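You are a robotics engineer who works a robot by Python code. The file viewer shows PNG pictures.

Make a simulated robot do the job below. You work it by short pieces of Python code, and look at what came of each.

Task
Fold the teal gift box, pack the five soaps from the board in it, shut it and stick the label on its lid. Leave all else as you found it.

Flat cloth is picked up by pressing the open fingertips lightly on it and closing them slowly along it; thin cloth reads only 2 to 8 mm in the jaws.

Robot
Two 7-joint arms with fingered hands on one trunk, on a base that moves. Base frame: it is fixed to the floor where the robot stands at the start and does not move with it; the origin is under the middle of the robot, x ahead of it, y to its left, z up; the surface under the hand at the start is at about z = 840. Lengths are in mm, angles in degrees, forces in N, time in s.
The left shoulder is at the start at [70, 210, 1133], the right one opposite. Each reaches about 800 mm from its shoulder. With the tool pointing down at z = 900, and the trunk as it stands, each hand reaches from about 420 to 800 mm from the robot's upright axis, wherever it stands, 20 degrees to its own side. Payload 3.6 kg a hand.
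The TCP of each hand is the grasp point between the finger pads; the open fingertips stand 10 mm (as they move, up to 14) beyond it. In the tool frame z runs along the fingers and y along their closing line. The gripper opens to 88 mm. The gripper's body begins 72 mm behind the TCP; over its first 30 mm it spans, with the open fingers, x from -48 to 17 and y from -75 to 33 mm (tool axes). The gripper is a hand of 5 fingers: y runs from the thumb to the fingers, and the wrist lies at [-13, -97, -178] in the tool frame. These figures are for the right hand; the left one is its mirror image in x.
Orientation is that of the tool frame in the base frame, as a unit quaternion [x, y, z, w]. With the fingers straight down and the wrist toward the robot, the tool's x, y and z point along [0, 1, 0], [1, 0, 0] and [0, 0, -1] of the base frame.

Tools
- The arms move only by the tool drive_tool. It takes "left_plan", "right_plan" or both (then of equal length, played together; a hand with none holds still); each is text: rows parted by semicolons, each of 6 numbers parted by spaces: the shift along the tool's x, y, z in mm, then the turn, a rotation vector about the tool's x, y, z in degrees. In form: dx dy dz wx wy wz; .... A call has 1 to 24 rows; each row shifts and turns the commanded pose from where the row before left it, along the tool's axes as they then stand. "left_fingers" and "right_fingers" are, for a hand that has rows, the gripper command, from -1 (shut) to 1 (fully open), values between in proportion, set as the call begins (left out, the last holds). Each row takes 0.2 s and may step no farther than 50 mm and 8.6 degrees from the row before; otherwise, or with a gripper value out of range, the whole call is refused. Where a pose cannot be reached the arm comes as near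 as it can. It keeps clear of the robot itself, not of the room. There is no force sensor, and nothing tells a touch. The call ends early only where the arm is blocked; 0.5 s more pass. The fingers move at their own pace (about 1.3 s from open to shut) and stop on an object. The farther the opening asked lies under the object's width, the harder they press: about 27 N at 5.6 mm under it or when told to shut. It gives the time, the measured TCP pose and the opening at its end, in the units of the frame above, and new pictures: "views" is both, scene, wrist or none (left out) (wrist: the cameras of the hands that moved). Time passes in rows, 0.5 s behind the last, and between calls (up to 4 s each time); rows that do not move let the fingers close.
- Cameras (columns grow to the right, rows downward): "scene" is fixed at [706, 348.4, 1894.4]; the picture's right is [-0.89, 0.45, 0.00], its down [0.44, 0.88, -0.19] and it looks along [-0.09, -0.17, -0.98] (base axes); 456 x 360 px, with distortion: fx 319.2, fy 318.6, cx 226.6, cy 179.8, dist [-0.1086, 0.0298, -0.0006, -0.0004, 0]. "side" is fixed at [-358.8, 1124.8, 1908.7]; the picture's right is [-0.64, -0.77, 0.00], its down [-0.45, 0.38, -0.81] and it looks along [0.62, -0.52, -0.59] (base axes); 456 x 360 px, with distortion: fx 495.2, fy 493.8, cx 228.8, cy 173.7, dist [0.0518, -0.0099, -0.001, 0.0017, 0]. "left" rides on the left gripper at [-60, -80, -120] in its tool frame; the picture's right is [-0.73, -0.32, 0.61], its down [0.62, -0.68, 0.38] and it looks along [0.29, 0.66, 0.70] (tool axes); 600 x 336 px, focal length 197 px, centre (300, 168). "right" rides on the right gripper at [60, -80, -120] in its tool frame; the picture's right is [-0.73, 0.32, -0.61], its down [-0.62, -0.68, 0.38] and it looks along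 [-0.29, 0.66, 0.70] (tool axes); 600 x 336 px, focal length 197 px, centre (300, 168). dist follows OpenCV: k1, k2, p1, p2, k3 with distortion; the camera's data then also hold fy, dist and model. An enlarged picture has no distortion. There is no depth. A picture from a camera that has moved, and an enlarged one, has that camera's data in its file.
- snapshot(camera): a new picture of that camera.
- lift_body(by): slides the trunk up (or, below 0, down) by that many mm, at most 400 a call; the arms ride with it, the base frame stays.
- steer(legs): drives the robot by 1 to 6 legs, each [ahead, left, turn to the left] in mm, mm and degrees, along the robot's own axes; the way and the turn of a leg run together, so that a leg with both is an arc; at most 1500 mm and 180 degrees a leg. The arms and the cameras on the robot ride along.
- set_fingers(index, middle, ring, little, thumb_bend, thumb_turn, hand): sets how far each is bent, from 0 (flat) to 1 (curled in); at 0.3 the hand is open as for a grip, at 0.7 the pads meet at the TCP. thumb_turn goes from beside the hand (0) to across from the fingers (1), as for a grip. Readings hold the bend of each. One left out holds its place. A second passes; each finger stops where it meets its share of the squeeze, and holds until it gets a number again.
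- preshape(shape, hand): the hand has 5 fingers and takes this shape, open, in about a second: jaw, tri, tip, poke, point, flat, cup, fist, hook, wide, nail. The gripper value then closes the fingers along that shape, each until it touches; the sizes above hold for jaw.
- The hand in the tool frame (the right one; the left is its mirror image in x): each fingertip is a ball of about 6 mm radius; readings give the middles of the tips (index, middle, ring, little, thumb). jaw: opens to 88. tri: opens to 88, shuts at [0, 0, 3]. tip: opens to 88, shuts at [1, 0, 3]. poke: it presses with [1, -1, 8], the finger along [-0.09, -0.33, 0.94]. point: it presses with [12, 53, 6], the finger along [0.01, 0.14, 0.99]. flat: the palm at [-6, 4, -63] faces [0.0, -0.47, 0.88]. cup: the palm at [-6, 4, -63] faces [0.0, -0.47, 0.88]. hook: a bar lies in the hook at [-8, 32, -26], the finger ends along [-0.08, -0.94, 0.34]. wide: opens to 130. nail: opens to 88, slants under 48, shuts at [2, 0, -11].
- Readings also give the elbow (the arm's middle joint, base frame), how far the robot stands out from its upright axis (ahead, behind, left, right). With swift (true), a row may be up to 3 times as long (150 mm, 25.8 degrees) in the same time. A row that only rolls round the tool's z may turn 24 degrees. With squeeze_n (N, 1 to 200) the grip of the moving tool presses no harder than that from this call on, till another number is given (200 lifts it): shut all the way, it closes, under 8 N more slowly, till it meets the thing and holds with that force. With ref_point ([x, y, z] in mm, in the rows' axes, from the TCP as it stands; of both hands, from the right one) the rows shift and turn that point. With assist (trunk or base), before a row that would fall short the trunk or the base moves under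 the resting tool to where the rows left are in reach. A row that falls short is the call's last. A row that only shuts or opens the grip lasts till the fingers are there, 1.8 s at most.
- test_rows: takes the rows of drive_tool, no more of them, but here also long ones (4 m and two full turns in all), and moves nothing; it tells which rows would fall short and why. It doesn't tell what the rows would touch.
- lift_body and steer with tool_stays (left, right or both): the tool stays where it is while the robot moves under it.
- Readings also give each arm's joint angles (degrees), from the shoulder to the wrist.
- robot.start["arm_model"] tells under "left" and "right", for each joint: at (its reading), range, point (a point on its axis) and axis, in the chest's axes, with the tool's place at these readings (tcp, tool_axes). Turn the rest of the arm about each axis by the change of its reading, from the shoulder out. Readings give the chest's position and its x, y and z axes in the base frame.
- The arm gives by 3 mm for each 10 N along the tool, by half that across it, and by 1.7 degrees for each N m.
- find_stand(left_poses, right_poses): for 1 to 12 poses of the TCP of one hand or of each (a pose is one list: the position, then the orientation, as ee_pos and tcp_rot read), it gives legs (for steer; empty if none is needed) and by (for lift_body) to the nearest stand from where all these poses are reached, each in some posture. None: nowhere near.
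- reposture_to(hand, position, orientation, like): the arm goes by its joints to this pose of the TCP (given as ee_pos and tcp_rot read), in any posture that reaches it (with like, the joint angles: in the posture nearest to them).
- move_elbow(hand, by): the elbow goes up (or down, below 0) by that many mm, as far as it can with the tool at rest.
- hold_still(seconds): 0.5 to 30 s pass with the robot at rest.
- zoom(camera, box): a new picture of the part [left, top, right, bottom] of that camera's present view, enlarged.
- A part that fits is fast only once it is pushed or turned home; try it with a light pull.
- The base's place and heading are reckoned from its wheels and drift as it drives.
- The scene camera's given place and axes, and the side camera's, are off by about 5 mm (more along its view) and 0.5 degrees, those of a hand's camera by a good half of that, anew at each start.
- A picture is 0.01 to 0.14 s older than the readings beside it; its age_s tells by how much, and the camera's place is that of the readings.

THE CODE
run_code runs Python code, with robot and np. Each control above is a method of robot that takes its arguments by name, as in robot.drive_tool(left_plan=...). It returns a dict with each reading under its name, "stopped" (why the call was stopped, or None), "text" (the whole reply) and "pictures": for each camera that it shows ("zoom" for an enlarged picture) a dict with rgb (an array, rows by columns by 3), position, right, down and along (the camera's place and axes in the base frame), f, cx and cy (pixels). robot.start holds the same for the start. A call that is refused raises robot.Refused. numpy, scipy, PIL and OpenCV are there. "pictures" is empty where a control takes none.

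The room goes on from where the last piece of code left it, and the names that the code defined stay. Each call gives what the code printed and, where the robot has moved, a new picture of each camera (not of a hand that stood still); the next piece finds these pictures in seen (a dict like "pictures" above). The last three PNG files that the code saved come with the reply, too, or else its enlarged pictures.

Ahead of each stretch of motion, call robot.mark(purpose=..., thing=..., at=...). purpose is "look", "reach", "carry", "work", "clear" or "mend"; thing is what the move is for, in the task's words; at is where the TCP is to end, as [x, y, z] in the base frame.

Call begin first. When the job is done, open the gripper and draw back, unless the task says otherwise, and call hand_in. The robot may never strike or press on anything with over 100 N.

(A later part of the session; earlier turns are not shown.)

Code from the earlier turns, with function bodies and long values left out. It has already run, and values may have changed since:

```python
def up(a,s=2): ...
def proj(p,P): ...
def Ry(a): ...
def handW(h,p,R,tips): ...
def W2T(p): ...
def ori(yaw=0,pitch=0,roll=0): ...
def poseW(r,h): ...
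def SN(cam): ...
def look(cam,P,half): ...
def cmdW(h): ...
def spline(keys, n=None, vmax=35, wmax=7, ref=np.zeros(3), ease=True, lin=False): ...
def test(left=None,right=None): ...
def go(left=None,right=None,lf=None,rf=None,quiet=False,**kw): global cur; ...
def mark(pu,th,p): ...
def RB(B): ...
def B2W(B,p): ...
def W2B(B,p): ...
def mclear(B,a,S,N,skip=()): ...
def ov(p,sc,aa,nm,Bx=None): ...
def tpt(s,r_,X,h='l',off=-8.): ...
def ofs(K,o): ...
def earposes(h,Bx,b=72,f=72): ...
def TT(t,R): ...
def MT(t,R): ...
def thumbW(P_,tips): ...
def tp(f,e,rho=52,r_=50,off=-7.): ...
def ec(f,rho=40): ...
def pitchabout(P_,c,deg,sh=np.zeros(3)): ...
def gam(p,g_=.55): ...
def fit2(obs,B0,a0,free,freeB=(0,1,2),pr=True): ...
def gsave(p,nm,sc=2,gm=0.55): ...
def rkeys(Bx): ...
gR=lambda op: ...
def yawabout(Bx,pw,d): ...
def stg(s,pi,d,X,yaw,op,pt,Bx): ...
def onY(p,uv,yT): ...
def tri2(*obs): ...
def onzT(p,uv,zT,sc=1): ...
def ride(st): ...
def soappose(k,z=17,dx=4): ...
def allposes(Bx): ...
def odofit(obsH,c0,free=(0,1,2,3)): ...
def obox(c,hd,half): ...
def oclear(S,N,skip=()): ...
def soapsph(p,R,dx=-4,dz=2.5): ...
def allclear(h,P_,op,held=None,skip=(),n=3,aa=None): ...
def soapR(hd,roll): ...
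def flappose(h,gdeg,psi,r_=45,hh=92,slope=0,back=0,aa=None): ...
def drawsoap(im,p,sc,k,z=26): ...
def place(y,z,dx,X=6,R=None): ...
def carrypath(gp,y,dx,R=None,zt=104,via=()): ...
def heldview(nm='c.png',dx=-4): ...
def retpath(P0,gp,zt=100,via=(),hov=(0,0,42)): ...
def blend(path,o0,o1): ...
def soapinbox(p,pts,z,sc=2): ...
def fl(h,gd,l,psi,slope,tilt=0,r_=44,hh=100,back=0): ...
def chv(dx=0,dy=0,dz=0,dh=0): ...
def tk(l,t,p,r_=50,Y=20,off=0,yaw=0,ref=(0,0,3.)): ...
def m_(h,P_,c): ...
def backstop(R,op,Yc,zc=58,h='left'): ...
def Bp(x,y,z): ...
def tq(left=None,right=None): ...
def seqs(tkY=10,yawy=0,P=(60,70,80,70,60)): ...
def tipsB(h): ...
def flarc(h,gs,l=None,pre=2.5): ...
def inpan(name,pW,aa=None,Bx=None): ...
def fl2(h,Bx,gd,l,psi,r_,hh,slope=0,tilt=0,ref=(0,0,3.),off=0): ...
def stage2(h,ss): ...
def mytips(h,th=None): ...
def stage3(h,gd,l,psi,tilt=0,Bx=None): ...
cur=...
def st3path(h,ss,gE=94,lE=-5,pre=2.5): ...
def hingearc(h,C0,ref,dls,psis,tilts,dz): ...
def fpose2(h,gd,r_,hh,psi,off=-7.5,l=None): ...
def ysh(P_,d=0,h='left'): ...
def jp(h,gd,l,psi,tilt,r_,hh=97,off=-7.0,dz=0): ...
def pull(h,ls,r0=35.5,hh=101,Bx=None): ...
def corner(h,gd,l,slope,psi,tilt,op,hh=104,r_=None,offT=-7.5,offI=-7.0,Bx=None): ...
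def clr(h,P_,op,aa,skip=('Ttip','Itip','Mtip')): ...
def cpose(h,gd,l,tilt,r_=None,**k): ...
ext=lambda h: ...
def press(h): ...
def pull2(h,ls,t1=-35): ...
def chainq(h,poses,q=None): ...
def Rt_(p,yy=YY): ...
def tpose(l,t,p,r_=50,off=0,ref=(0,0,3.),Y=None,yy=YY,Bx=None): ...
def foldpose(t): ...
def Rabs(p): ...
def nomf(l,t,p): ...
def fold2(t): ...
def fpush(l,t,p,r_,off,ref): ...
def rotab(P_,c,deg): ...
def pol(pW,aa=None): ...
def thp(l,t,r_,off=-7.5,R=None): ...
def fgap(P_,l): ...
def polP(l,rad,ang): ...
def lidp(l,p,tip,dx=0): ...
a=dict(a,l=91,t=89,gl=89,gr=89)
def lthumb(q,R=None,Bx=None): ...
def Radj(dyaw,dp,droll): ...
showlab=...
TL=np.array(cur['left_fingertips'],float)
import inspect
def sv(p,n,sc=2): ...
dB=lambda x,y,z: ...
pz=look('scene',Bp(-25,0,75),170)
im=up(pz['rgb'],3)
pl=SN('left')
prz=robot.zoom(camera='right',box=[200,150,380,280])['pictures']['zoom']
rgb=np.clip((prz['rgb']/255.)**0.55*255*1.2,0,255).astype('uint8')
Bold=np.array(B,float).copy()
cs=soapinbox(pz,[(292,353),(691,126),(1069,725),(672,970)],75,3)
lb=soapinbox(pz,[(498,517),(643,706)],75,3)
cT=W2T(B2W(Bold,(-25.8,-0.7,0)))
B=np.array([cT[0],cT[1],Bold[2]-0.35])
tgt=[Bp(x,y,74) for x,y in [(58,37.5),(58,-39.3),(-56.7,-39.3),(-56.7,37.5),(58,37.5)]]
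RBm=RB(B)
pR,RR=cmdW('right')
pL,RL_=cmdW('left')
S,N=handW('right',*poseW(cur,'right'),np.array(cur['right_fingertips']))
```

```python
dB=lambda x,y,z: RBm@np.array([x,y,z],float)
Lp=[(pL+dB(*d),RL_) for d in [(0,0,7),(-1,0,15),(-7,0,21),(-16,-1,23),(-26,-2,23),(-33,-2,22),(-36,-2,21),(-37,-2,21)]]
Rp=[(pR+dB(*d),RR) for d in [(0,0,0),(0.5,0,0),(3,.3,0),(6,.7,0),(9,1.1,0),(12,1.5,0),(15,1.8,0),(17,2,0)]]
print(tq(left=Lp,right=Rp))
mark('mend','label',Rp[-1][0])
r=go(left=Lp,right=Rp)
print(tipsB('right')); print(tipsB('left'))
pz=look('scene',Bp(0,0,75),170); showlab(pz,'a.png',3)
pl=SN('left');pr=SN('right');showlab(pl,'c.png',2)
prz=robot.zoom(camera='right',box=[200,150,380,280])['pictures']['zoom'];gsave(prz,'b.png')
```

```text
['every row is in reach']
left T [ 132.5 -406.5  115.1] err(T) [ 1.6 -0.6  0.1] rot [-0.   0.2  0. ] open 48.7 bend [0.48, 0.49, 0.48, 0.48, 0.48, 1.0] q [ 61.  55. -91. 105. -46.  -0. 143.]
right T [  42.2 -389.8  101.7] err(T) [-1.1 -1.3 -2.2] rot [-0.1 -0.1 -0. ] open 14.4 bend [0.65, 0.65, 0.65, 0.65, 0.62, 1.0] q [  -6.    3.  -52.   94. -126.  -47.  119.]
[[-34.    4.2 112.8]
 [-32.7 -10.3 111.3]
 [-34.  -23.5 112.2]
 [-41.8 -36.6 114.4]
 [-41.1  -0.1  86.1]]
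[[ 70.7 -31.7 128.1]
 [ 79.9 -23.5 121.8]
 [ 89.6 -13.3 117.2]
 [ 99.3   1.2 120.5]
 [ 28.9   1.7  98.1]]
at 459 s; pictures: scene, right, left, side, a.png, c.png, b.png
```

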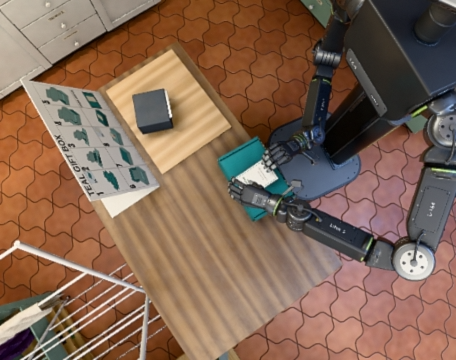

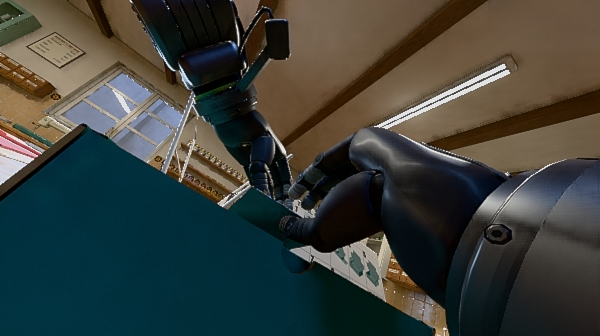

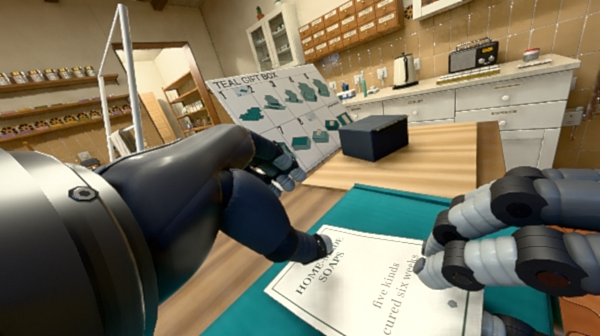

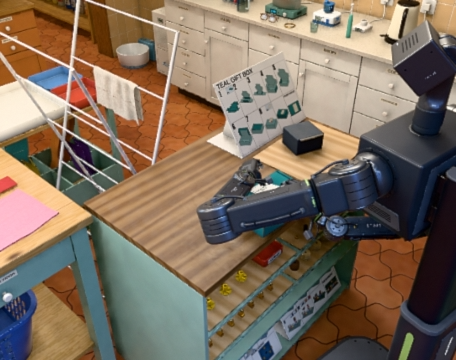

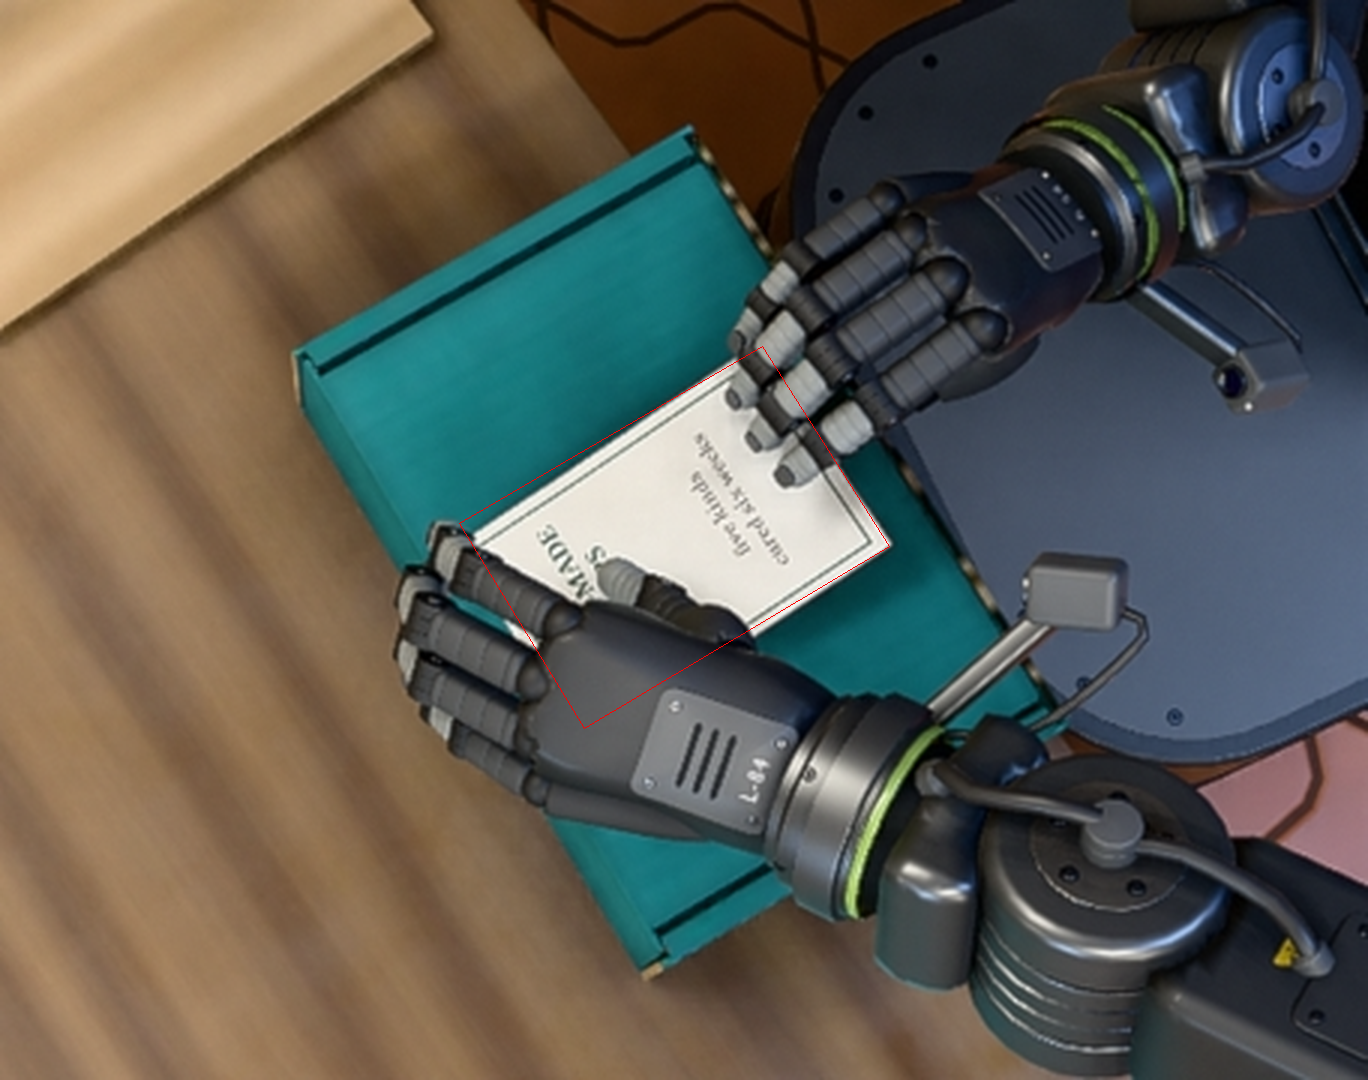

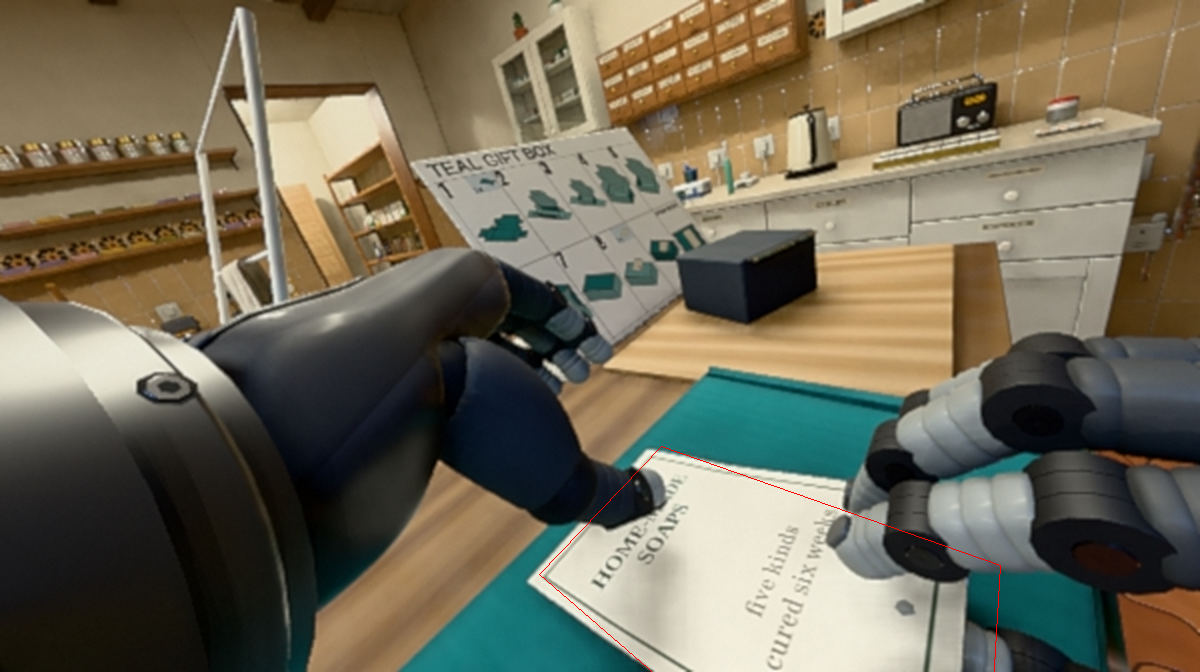

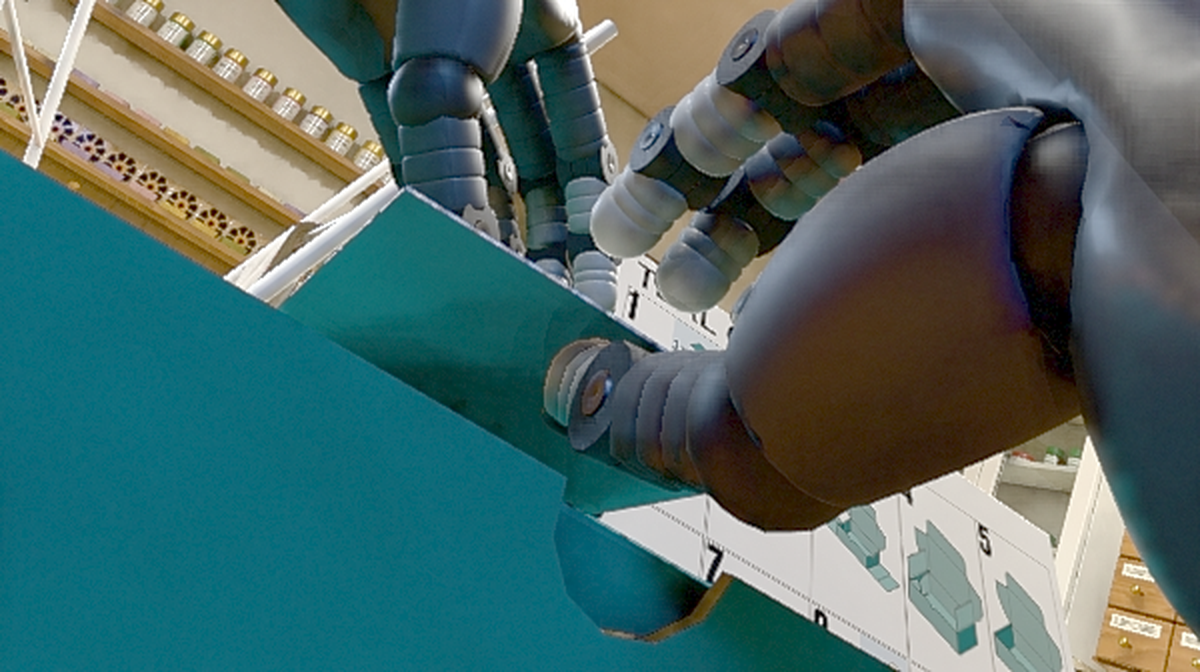

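```python
print('far',np.round(soapinbox(pl,[(646,449),(528,581)],75,2),1),'near-left',np.round(soapinbox(pz,[(892,545)],94,3),1))
pR,RR=cmdW('right');pL,RL_=cmdW('left')
eR=pR-poseW(cur,'right')[0]; eL=pL-poseW(cur,'left')[0]; print('cmd-meas',eR,eL)
th=np.array(cur['right_fingertips'][4]); thl=np.array(cur['left_fingertips'][4])
t0=W2B(B,pR+RR@th-eR);print(t0,th,thl)
R30=RB(B)@ori(0,28,0)@Ry(10) if False else None
from scipy.spatial.transform import Rotation as Rot
def pitchdown(R,deg): return Rot.from_rotvec(RBm[:,1]*np.radians(deg)).as_matrix()@R
print(np.round(RBm.T@pitchdown(RR,47),2))
def rth(q,deg):
    R=pitchdown(RR,deg); return (Bp(*q)-R@th+eR,R)
def lth(q): return (Bp(*q)-RL_@thl+eL,RL_)
Lq=[(23,2,95),(17,2,89),(14.5,2,82),(14,2,78),(14,2,76.5)]
Rq=[((t0[0],0,t0[2]),0),((t0[0],0,t0[2]),0),((t0[0],0,85.7),0),((t0[0],0,85.3),0),((t0[0],0,85),2),
    ((-41.5,0,85),9),((-42,0,85),16.5),((-43,0,85),24),((-44,0,85),31.5),((-45.5,0,85),39),((-47.5,0,85),45),((-51,0,85),48),((-55,0,85),49),((-59,0,85),49)]
Lp=[lth(q) for q in Lq]+[lth(Lq[-1])]*(len(Rq)-len(Lq)); Rp=[rth(*k) for k in Rq]
print(tq(left=Lp,right=Rp))
def hh(PL,PR,tl,tr):
    S1,N1=handW('left',*PL,np.array(tl));S2,N2=handW('right',*PR,np.array(tr))
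    S1=np.array(S1);S2=np.array(S2)
    D=np.linalg.norm(S1[:,None,:3]-S2[None,:,:3],axis=2)-S1[:,3:4]-S2[None,:,3]
    i,j=np.unravel_index(D.argmin(),D.shape);return round(D[i,j],1),list(N1)[i],list(N2)[j]
for k in range(len(Rp)):
    S,N=handW('right',Rp[k][0]-eR,Rp[k][1],np.array(cur['right_fingertips']))
    print(k,hh(Lp[k],Rp[k],cur['left_fingertips'],cur['right_fingertips']),[(round(c[0],1),c[1]) for c in sorted(mclear(B,a,S,list(N))+oclear(S,list(N),()))[:2]],np.round(W2B(B,Rp[k][0]),0))
rr=test(left=Lp,right=Rp);print(rr['text'])
```

```text
far [[ 63.2 -33.9  75. ]
 [ 59.3  41.8  75. ]] near-left [[-52.6  38.6  94. ]]
cmd-meas [0.9 1.4 2.2] [-1.7  0.3 -0.1]
[-41.2  -0.1  86.1] [  0.  -15.5   2.5] [  0.5 -31.2   3.3]
[[-0.   0.9  0.5]
 [ 1.  -0.   0.1]
 [ 0.1  0.5 -0.9]]
['every row is in reach']
0 (np.float64(40.7), 'Tmid', 'Itip') [(6.1, 'l:Ttip'), (11.0, 't:Tmid')] [-38.   1. 104.]
1 (np.float64(35.8), 'Tmid', 'Itip') [(6.1, 'l:Ttip'), (11.0, 't:Tmid')] [-38.   1. 104.]
2 (np.float64(34.0), 'Tmid', 'Itip') [(5.7, 'l:Ttip'), (10.6, 't:Tmid')] [-38.   1. 103.]
3 (np.float64(34.1), 'Tbase', 'Itip') [(5.3, 'l:Ttip'), (10.2, 't:Tmid')] [-38.   1. 103.]
4 (np.float64(33.3), 'Tbase', 'Itip') [(5.0, 'l:Ttip'), (10.9, 't:Tmid')] [-38.   1. 103.]
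5 (np.float64(30.7), 'Tbase', 'Itip') [(5.0, 'l:Ttip'), (14.2, 't:Tmid')] [-36.   1. 102.]
6 (np.float64(27.9), 'Tmid', 'Itip') [(5.0, 'l:Ttip'), (16.1, 't:Tmid')] [-35.   1. 102.]
7 (np.float64(25.6), 'Tmid', 'Itip') [(5.0, 'l:Ttip'), (17.7, 't:Tmid')] [-34.   1. 101.]
8 (np.float64(23.7), 'Tmid', 'Itip') [(5.1, 'l:Ttip'), (19.4, 't:Tmid')] [-33.   1. 100.]
9 (np.float64(22.3), 'Tmid', 'Itip') [(5.1, 'l:Ttip'), (19.5, 't:Ttip')] [-33.   1.  98.]
10 (np.float64(21.3), 'Tmid', 'Imid') [(5.1, 'l:Ttip'), (18.9, 't:Ttip')] [-34.   1.  97.]
11 (np.float64(23.0), 'Tmid', 'Imid') [(5.2, 'l:Ttip'), (15.9, 't:Ttip')] [-37.   1.  96.]
12 (np.float64(26.2), 'Tmid', 'Imid') [(5.2, 'l:Ttip'), (12.8, 't:Ttip')] [-41.   1.  96.]
13 (np.float64(29.9), 'Tmid', 'Imid') [(5.3, 'l:Ttip'), (9.9, 't:Ttip')] [-45.   1.  96.]
every row is in reach
left fingertips at the last pose, as now bent (base frame): [[593.0, 194.0, 947.0], [601.0, 204.0, 941.0], [610.0, 214.0, 937.0], [618.0, 228.0, 939.0], [548.0, 224.0, 918.0]]
right fingertips at the last pose, as now bent (base frame): [[500.0, 222.0, 938.0], [501.0, 208.0, 936.0], [502.0, 193.0, 938.0], [500.0, 180.0, 946.0], [476.0, 215.0, 927.0]]
every row is in reach
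left fingertips at the last pose, as now bent (base frame): [[593.0, 194.0, 947.0], [601.0, 204.0, 941.0], [610.0, 214.0, 937.0], [618.0, 228.0, 939.0], [548.0, 224.0, 918.0]]
right fingertips at the last pose, as now bent (base frame): [[500.0, 222.0, 938.0], [501.0, 208.0, 936.0], [502.0, 193.0, 938.0], [500.0, 180.0, 946.0], [476.0, 215.0, 927.0]]
at 459 s; pictures: scene, side
```

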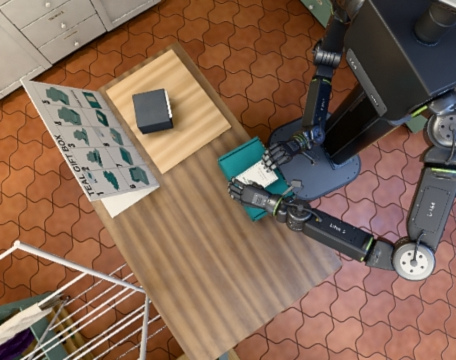

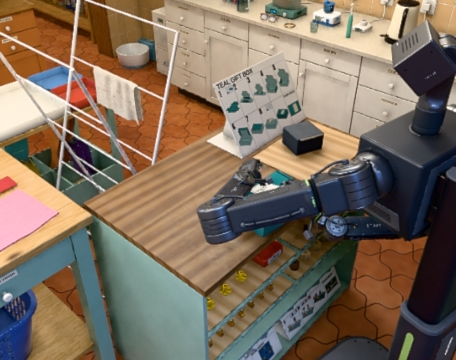

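```python
mark('work','label',Rp[11][0])
r=go(left=Lp[:12],right=Rp[:12])
print(tipsB('right')); print(tipsB('left'))
pz=look('scene',Bp(0,0,75),170); showlab(pz,'a.png',3)
pl=SN('left');pr=SN('right');showlab(pl,'c.png',2)
prz=robot.zoom(camera='right',box=[200,150,380,280])['pictures']['zoom'];gsave(prz,'b.png',2,0.7)
```

```text
left T [ 117.3 -402.1   95.3] err(T) [1.4 2.5 1.8] rot [ 0.1  0.5 -0.1] open 48.6 bend [0.48, 0.49, 0.48, 0.48, 0.47, 1.0] q [ 55.  55. -88. 106. -47.  -1. 141.]
right T [  43.6 -389.    94.1] err(T) [-0.9 -0.5 -2.2] rot [-0.2  0.1  0.1] open 11.5 bend [0.64, 0.65, 0.65, 0.65, 0.65, 1.0] q [  4.   2. -54. 117. -38. -70.  50.]
[[-26.2   5.1  97.5]
 [-26.4  -9.4  95.5]
 [-26.6 -22.6  97.1]
 [-30.1 -35.7 104.4]
 [-49.1   0.9  85.4]]
[[ 55.3 -28.4 108.1]
 [ 64.5 -20.2 101.9]
 [ 74.2 -10.   97.2]
 [ 83.8   4.5 100.5]
 [ 13.4   3.1  79.8]]
at 462 s; pictures: scene, right, left, side, a.png, c.png, b.png
```

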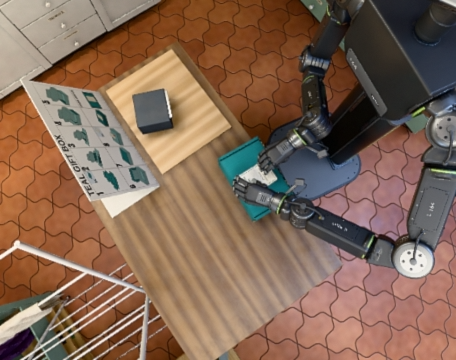

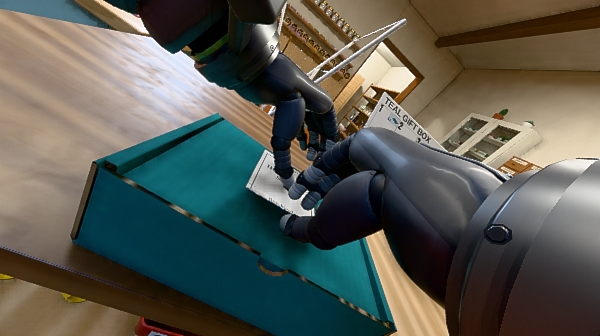

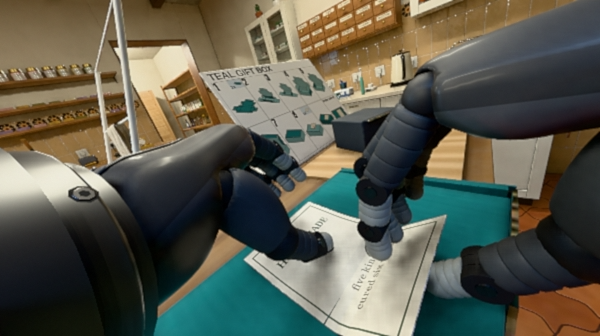

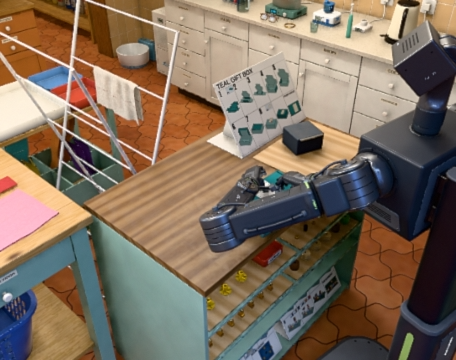

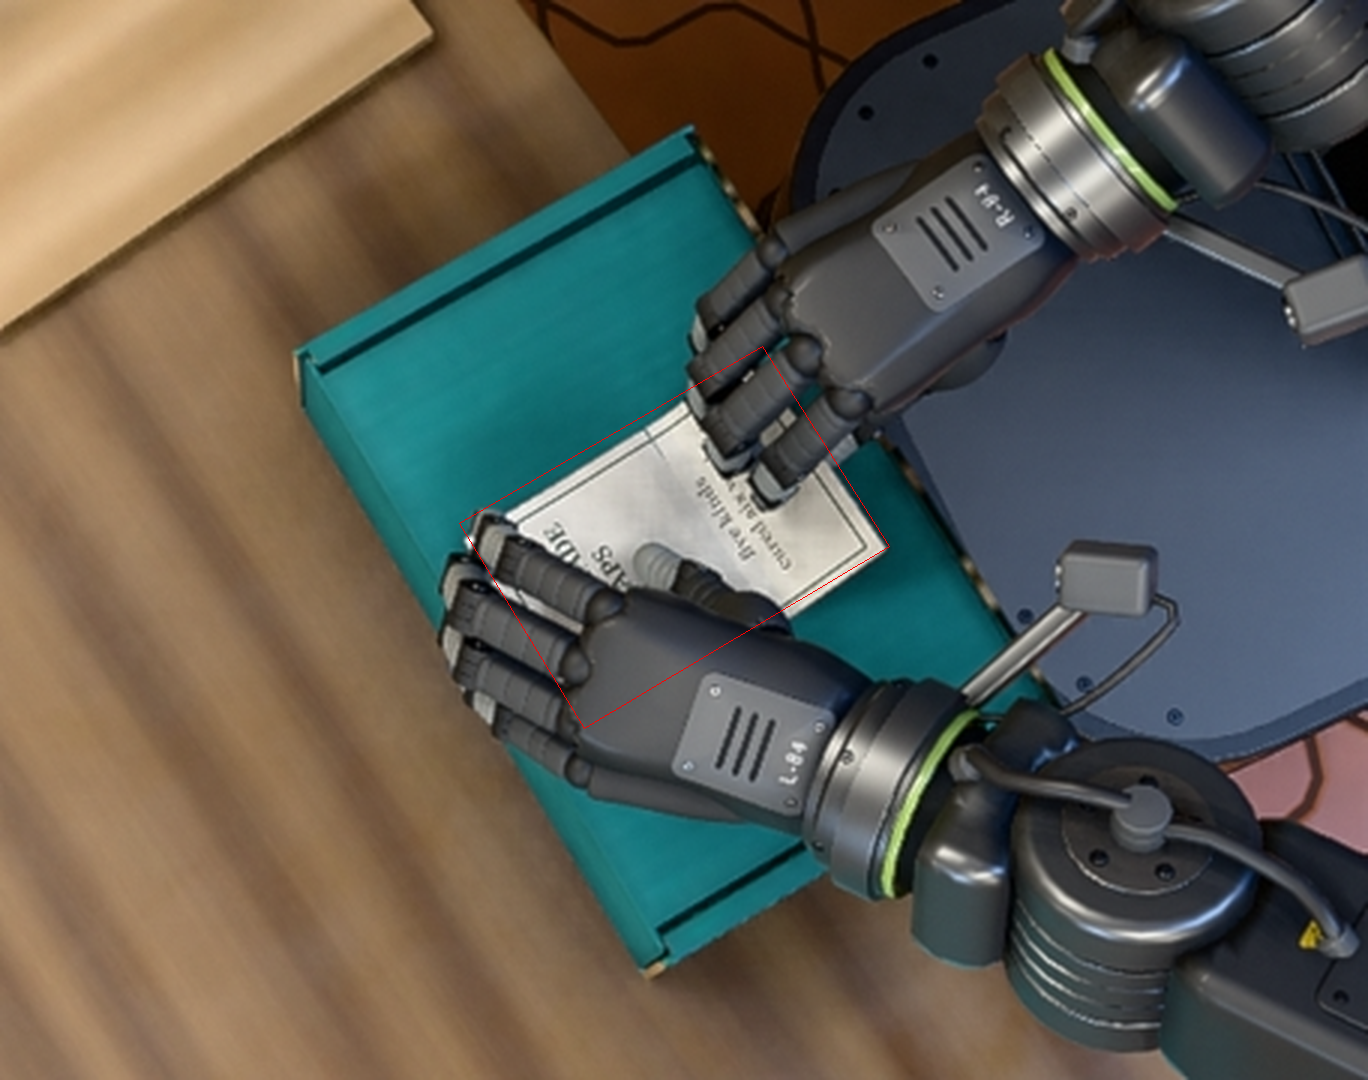

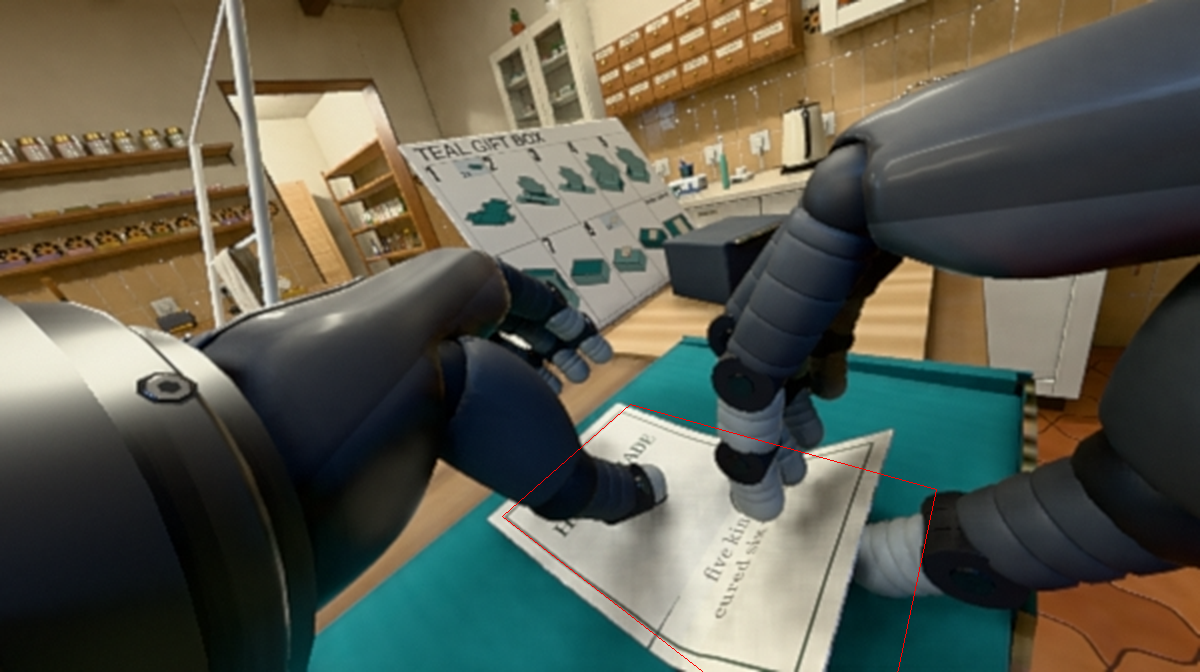

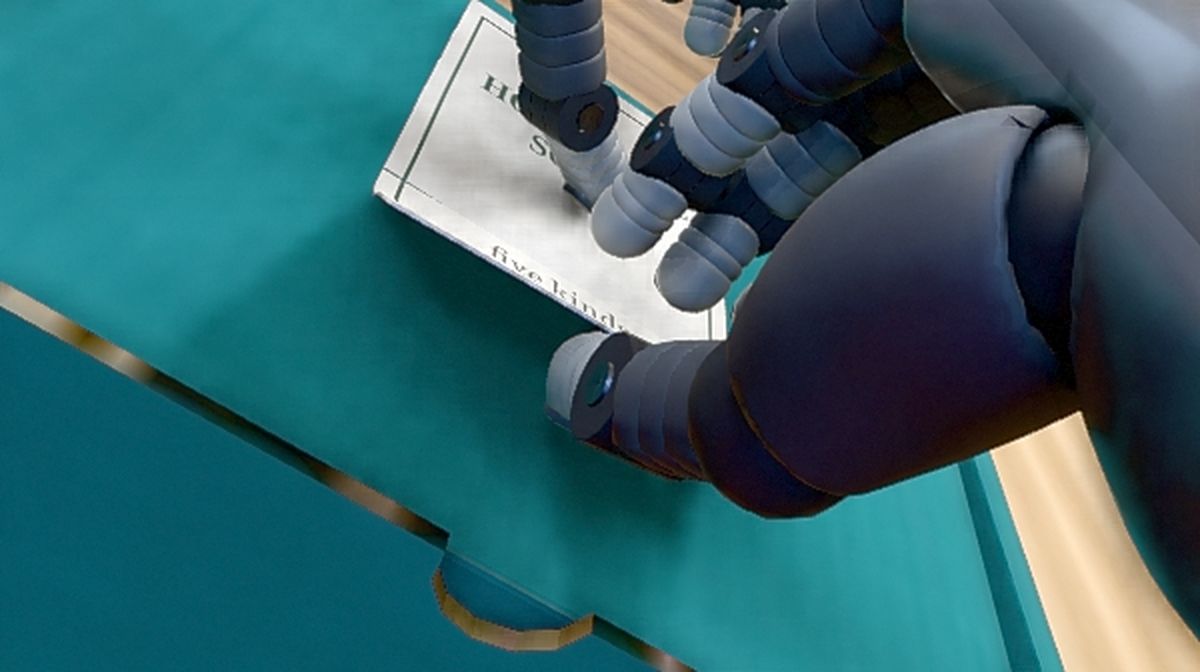

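```python
print('near-left',np.round(W2B(B,tri2((pz,3,(888,548)),(pr,1,(200+375/2*180/600,150+190/2*180/600)))[0]),1))
Rp2=[rth(*k) for k in [((-54,0,85),49),((-57,0,85),50),((-60,0,85),50.5),((-62,0,85),51)]]
print(tq(right=Rp2))
mark('clear','label',Rp2[-1][0])
r=go(right=Rp2)
print(tipsB('right')); print(tipsB('left'))
pz=look('scene',Bp(0,0,75),170); showlab(pz,'a.png',3)
pl=SN('left');pr=SN('right');showlab(pl,'c.png',2)
prz=robot.zoom(camera='right',box=[200,150,380,280])['pictures']['zoom'];gsave(prz,'b.png',2,0.7)
```

```text
near-left [-49.1  39.4 101.9]
['every row is in reach']
right T [  32.4 -388.8   93.9] err(T) [-1.5 -1.  -1.7] rot [-0.  -0.2  0.1] open 10.9 bend [0.64, 0.65, 0.65, 0.65, 0.65, 1.0] q [  4.   1. -54. 119. -36. -73.  48.]
[[-37.2   4.6  96.7]
 [-37.5  -9.9  94.8]
 [-37.6 -23.1  96.3]
 [-40.8 -36.3 103.7]
 [-59.2   0.2  86.3]]
[[ 55.4 -28.7 108.3]
 [ 64.6 -20.5 102.1]
 [ 74.3 -10.3  97.4]
 [ 84.    4.1 100.7]
 [ 15.    3.8  79.9]]
at 464 s; pictures: scene, right, side, a.png, c.png, b.png
```

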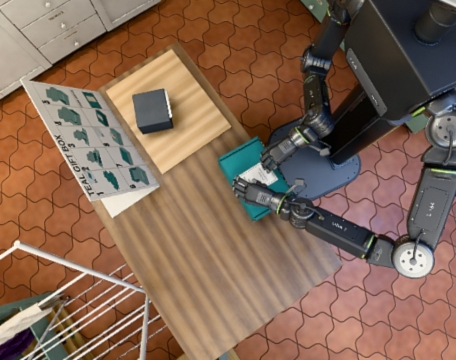

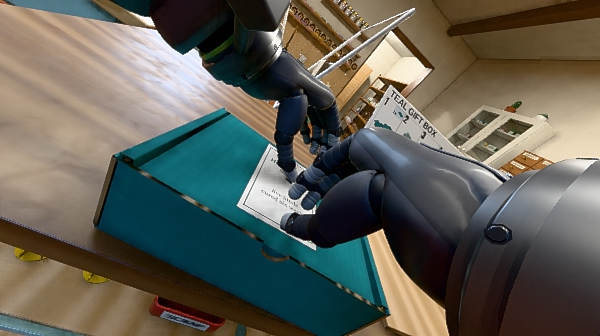

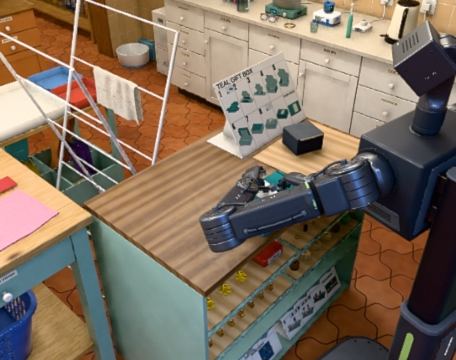

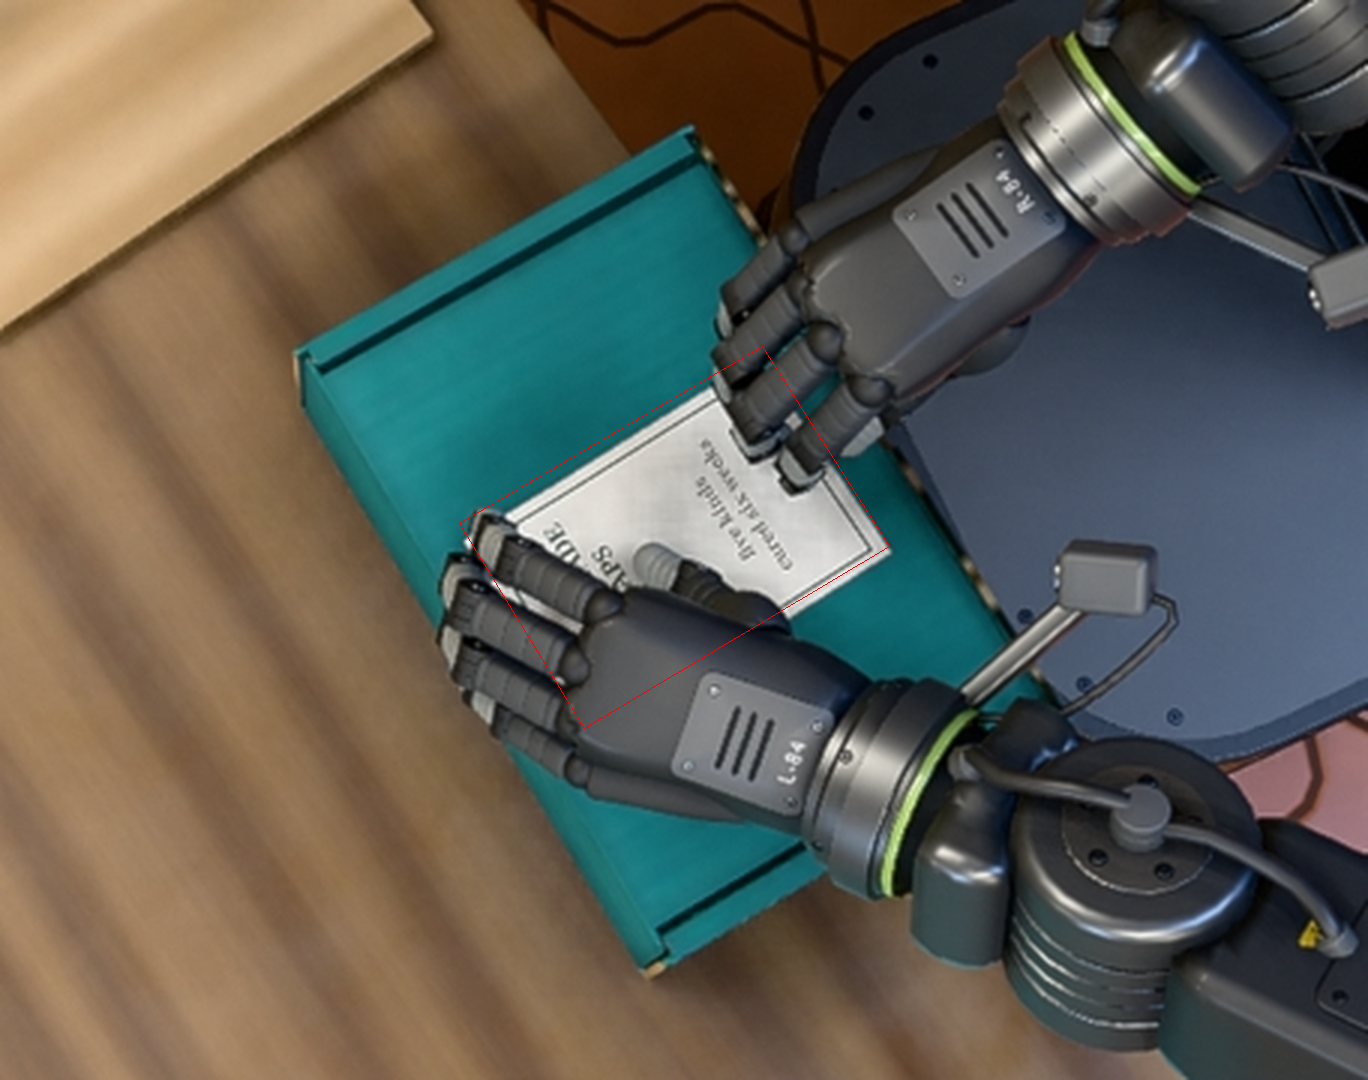

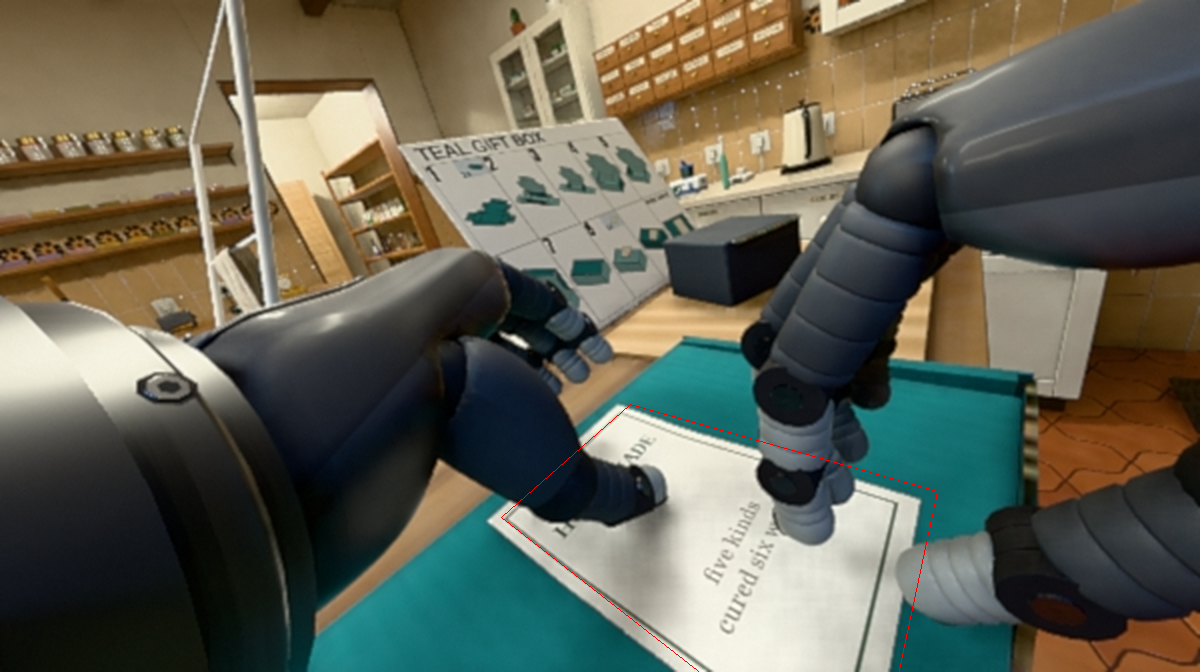

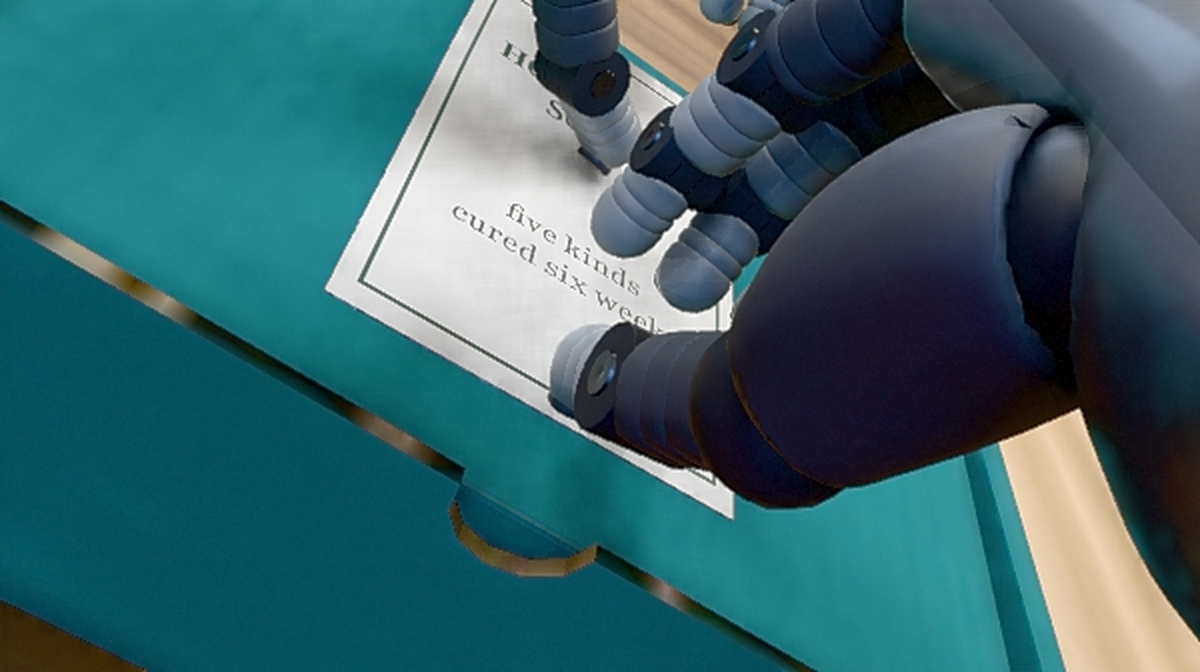

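```python
print('scene near-left',np.round(soapinbox(pz,[(891,552)],74,3),1))
print('left cam',np.round(soapinbox(pl,[(617,404),(487,520),(920,498)],74.5,2),1))
print('right cam near',np.round(soapinbox(prz,[(325,290),(735,519)],73.5,2),1))
print([ (j['range']) for j in robot.start['arm_model']['right']['joints']] if 'joints' in robot.start['arm_model']['right'] else robot.start['arm_model']['right'].keys())
pR,RR=cmdW('right');eR=pR-poseW(cur,'right')[0]
tp=np.array(cur['right_fingertips']);print(tp)
for dp in (10,18,26,30):
    R=pitchdown(RR,dp)
    rel=(RBm.T@R@(tp-tp[1]).T).T
    def rf_(q): return (Bp(*q)-R@tp[1]+eR,R)
    K=[(pR,RR),rf_((-45,-15,95)),rf_((-48,-15,80)),rf_((55,-15,80)),rf_((55,20,80)),rf_((-48,20,80))]
    path=spline(K,vmax=30,wmax=7,lin=True,ease=False)
    print(dp,len(path),np.round(rel[:,2],1),tq(right=path[:24]))
```

```text
scene near-left [[-56.   38.7  74. ]]
left cam [[ 65.  -37.1  74.5]
 [ 62.   41.6  74.5]
 [-53.3 -34.3  74.5]]
right cam near [[-55.8  42.9  73.5]
 [-52.6 -30.8  73.5]]
dict_keys(['at', 'range', 'point', 'axis', 'slides', 'tcp', 'tool_axes'])
[[  5.1  12.    2.8]
 [ -9.5  11.3   2.8]
 [-22.5  12.2  -0.2]
 [-34.6  12.6  -9.7]
 [  0.  -12.2   2.9]]
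10 10 [ 1.9  0.   1.6  9.4 -4.4] ['every row is in reach']
18 12 [ 1.8  0.   1.5  9.5 -1.2] ["right hand would fall short: row 3, 10, 11, 12 (row 3: the arm would meet the robot's body; short by 6.0 mm and 5.0 degrees; another posture of the arm reaches the last pose; with assist the robot looks for a place from which the rows are in reach)"]
26 13 [1.6 0.  1.5 9.5 2. ] ["right hand would fall short: row 3, 4, 10, 11, 12, 13 (row 3: the arm would meet the robot's body; short by 3.0 mm and 7.0 degrees; another posture of the arm reaches the last pose; with assist the robot looks for a place from which the rows are in reach)"]
30 13 [1.5 0.  1.4 9.4 3.6] ["right hand would fall short: row 2, 3, 4, 6, 7, 8, 9, 10 (row 2: the arm would meet the robot's body; short by 1.0 mm and 3.0 degrees; another posture of the arm reaches the last pose; with assist the robot looks for a place from which the rows are in reach)"]
at 464 s; pictures: scene, side
```

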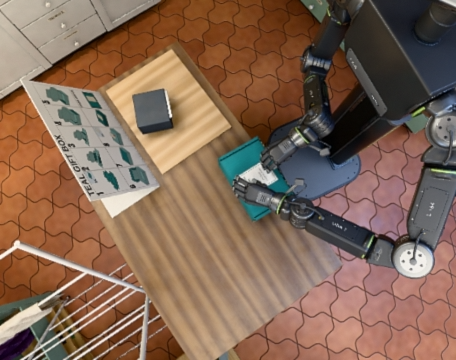

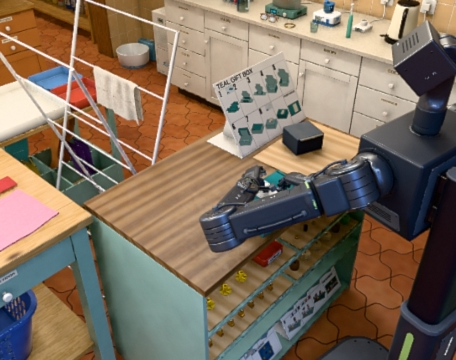

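```python
pL,RL_=cmdW('left')
Rr=pitchdown(RR,8)
def rt(q,R=None):
    R=Rr if R is None else R; return (Bp(*q)-R@tp[4]+eR,R)
Lp=[(pL+dB(x,0,z),RL_) for x,z in [(1,-1),(4,-1.3),(9,-1.3),(15,-1.3),(21,-1.3),(26,-1.3),(30,-1.3),(31,-1.3)]]
Rp=[rt(q,pitchdown(RR,d)) for q,d in [((-59,0.3,88),1),((-57,.6,89.5),2.5),((-53,1,90),4),((-48,1.5,90),5.5),((-43,2,89.5),7),((-39,2.5,89),8),((-36,3,88),8),((-35,3,87.5),8)]]
print(tq(left=Lp,right=Rp))
print([hh(l,r_,cur['left_fingertips'],cur['right_fingertips'])[0] for l,r_ in zip(Lp,Rp)])
mark('mend','teal gift box',Lp[-1][0])
r=go(left=Lp,right=Rp)
print(tipsB('right')); print(tipsB('left'))
pz=look('scene',Bp(15,0,75),170); showlab(pz,'a.png',3)
pl=SN('left');pr=SN('right');showlab(pl,'c.png',2)
```

```text
['every row is in reach']
[np.float64(33.2), np.float64(33.8), np.float64(34.2), np.float64(34.1), np.float64(34.0), np.float64(34.2), np.float64(34.9), np.float64(34.8)]
left T [ 146.7 -404.7   96.1] err(T) [-0.1  2.   3.9] rot [0.1 0.7 0. ] open 48.3 bend [0.48, 0.49, 0.48, 0.48, 0.48, 1.0] q [ 54.  52. -83.  99. -46.   4. 141.]
right T [  57.9 -387.8   94.1] err(T) [-1.4 -1.  -1.2] rot [-0.1  0.1  0.1] open 10.9 bend [0.64, 0.65, 0.65, 0.65, 0.65, 1.0] q [ 11.  -2. -51. 114. -25. -81.  45.]
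[[-11.6   7.3  95.2]
 [-12.2  -7.2  93.3]
 [-12.1 -20.5  94.9]
 [-14.2 -33.6 102.6]
 [-34.9   2.9  88.1]]
[[ 84.9 -29.  108.9]
 [ 94.1 -20.8 102.6]
 [103.7 -10.6  97.9]
 [113.4   3.9 101.1]
 [ 44.    4.2  79.7]]
at 467 s; pictures: scene, right, left, side, a.png, c.png
```

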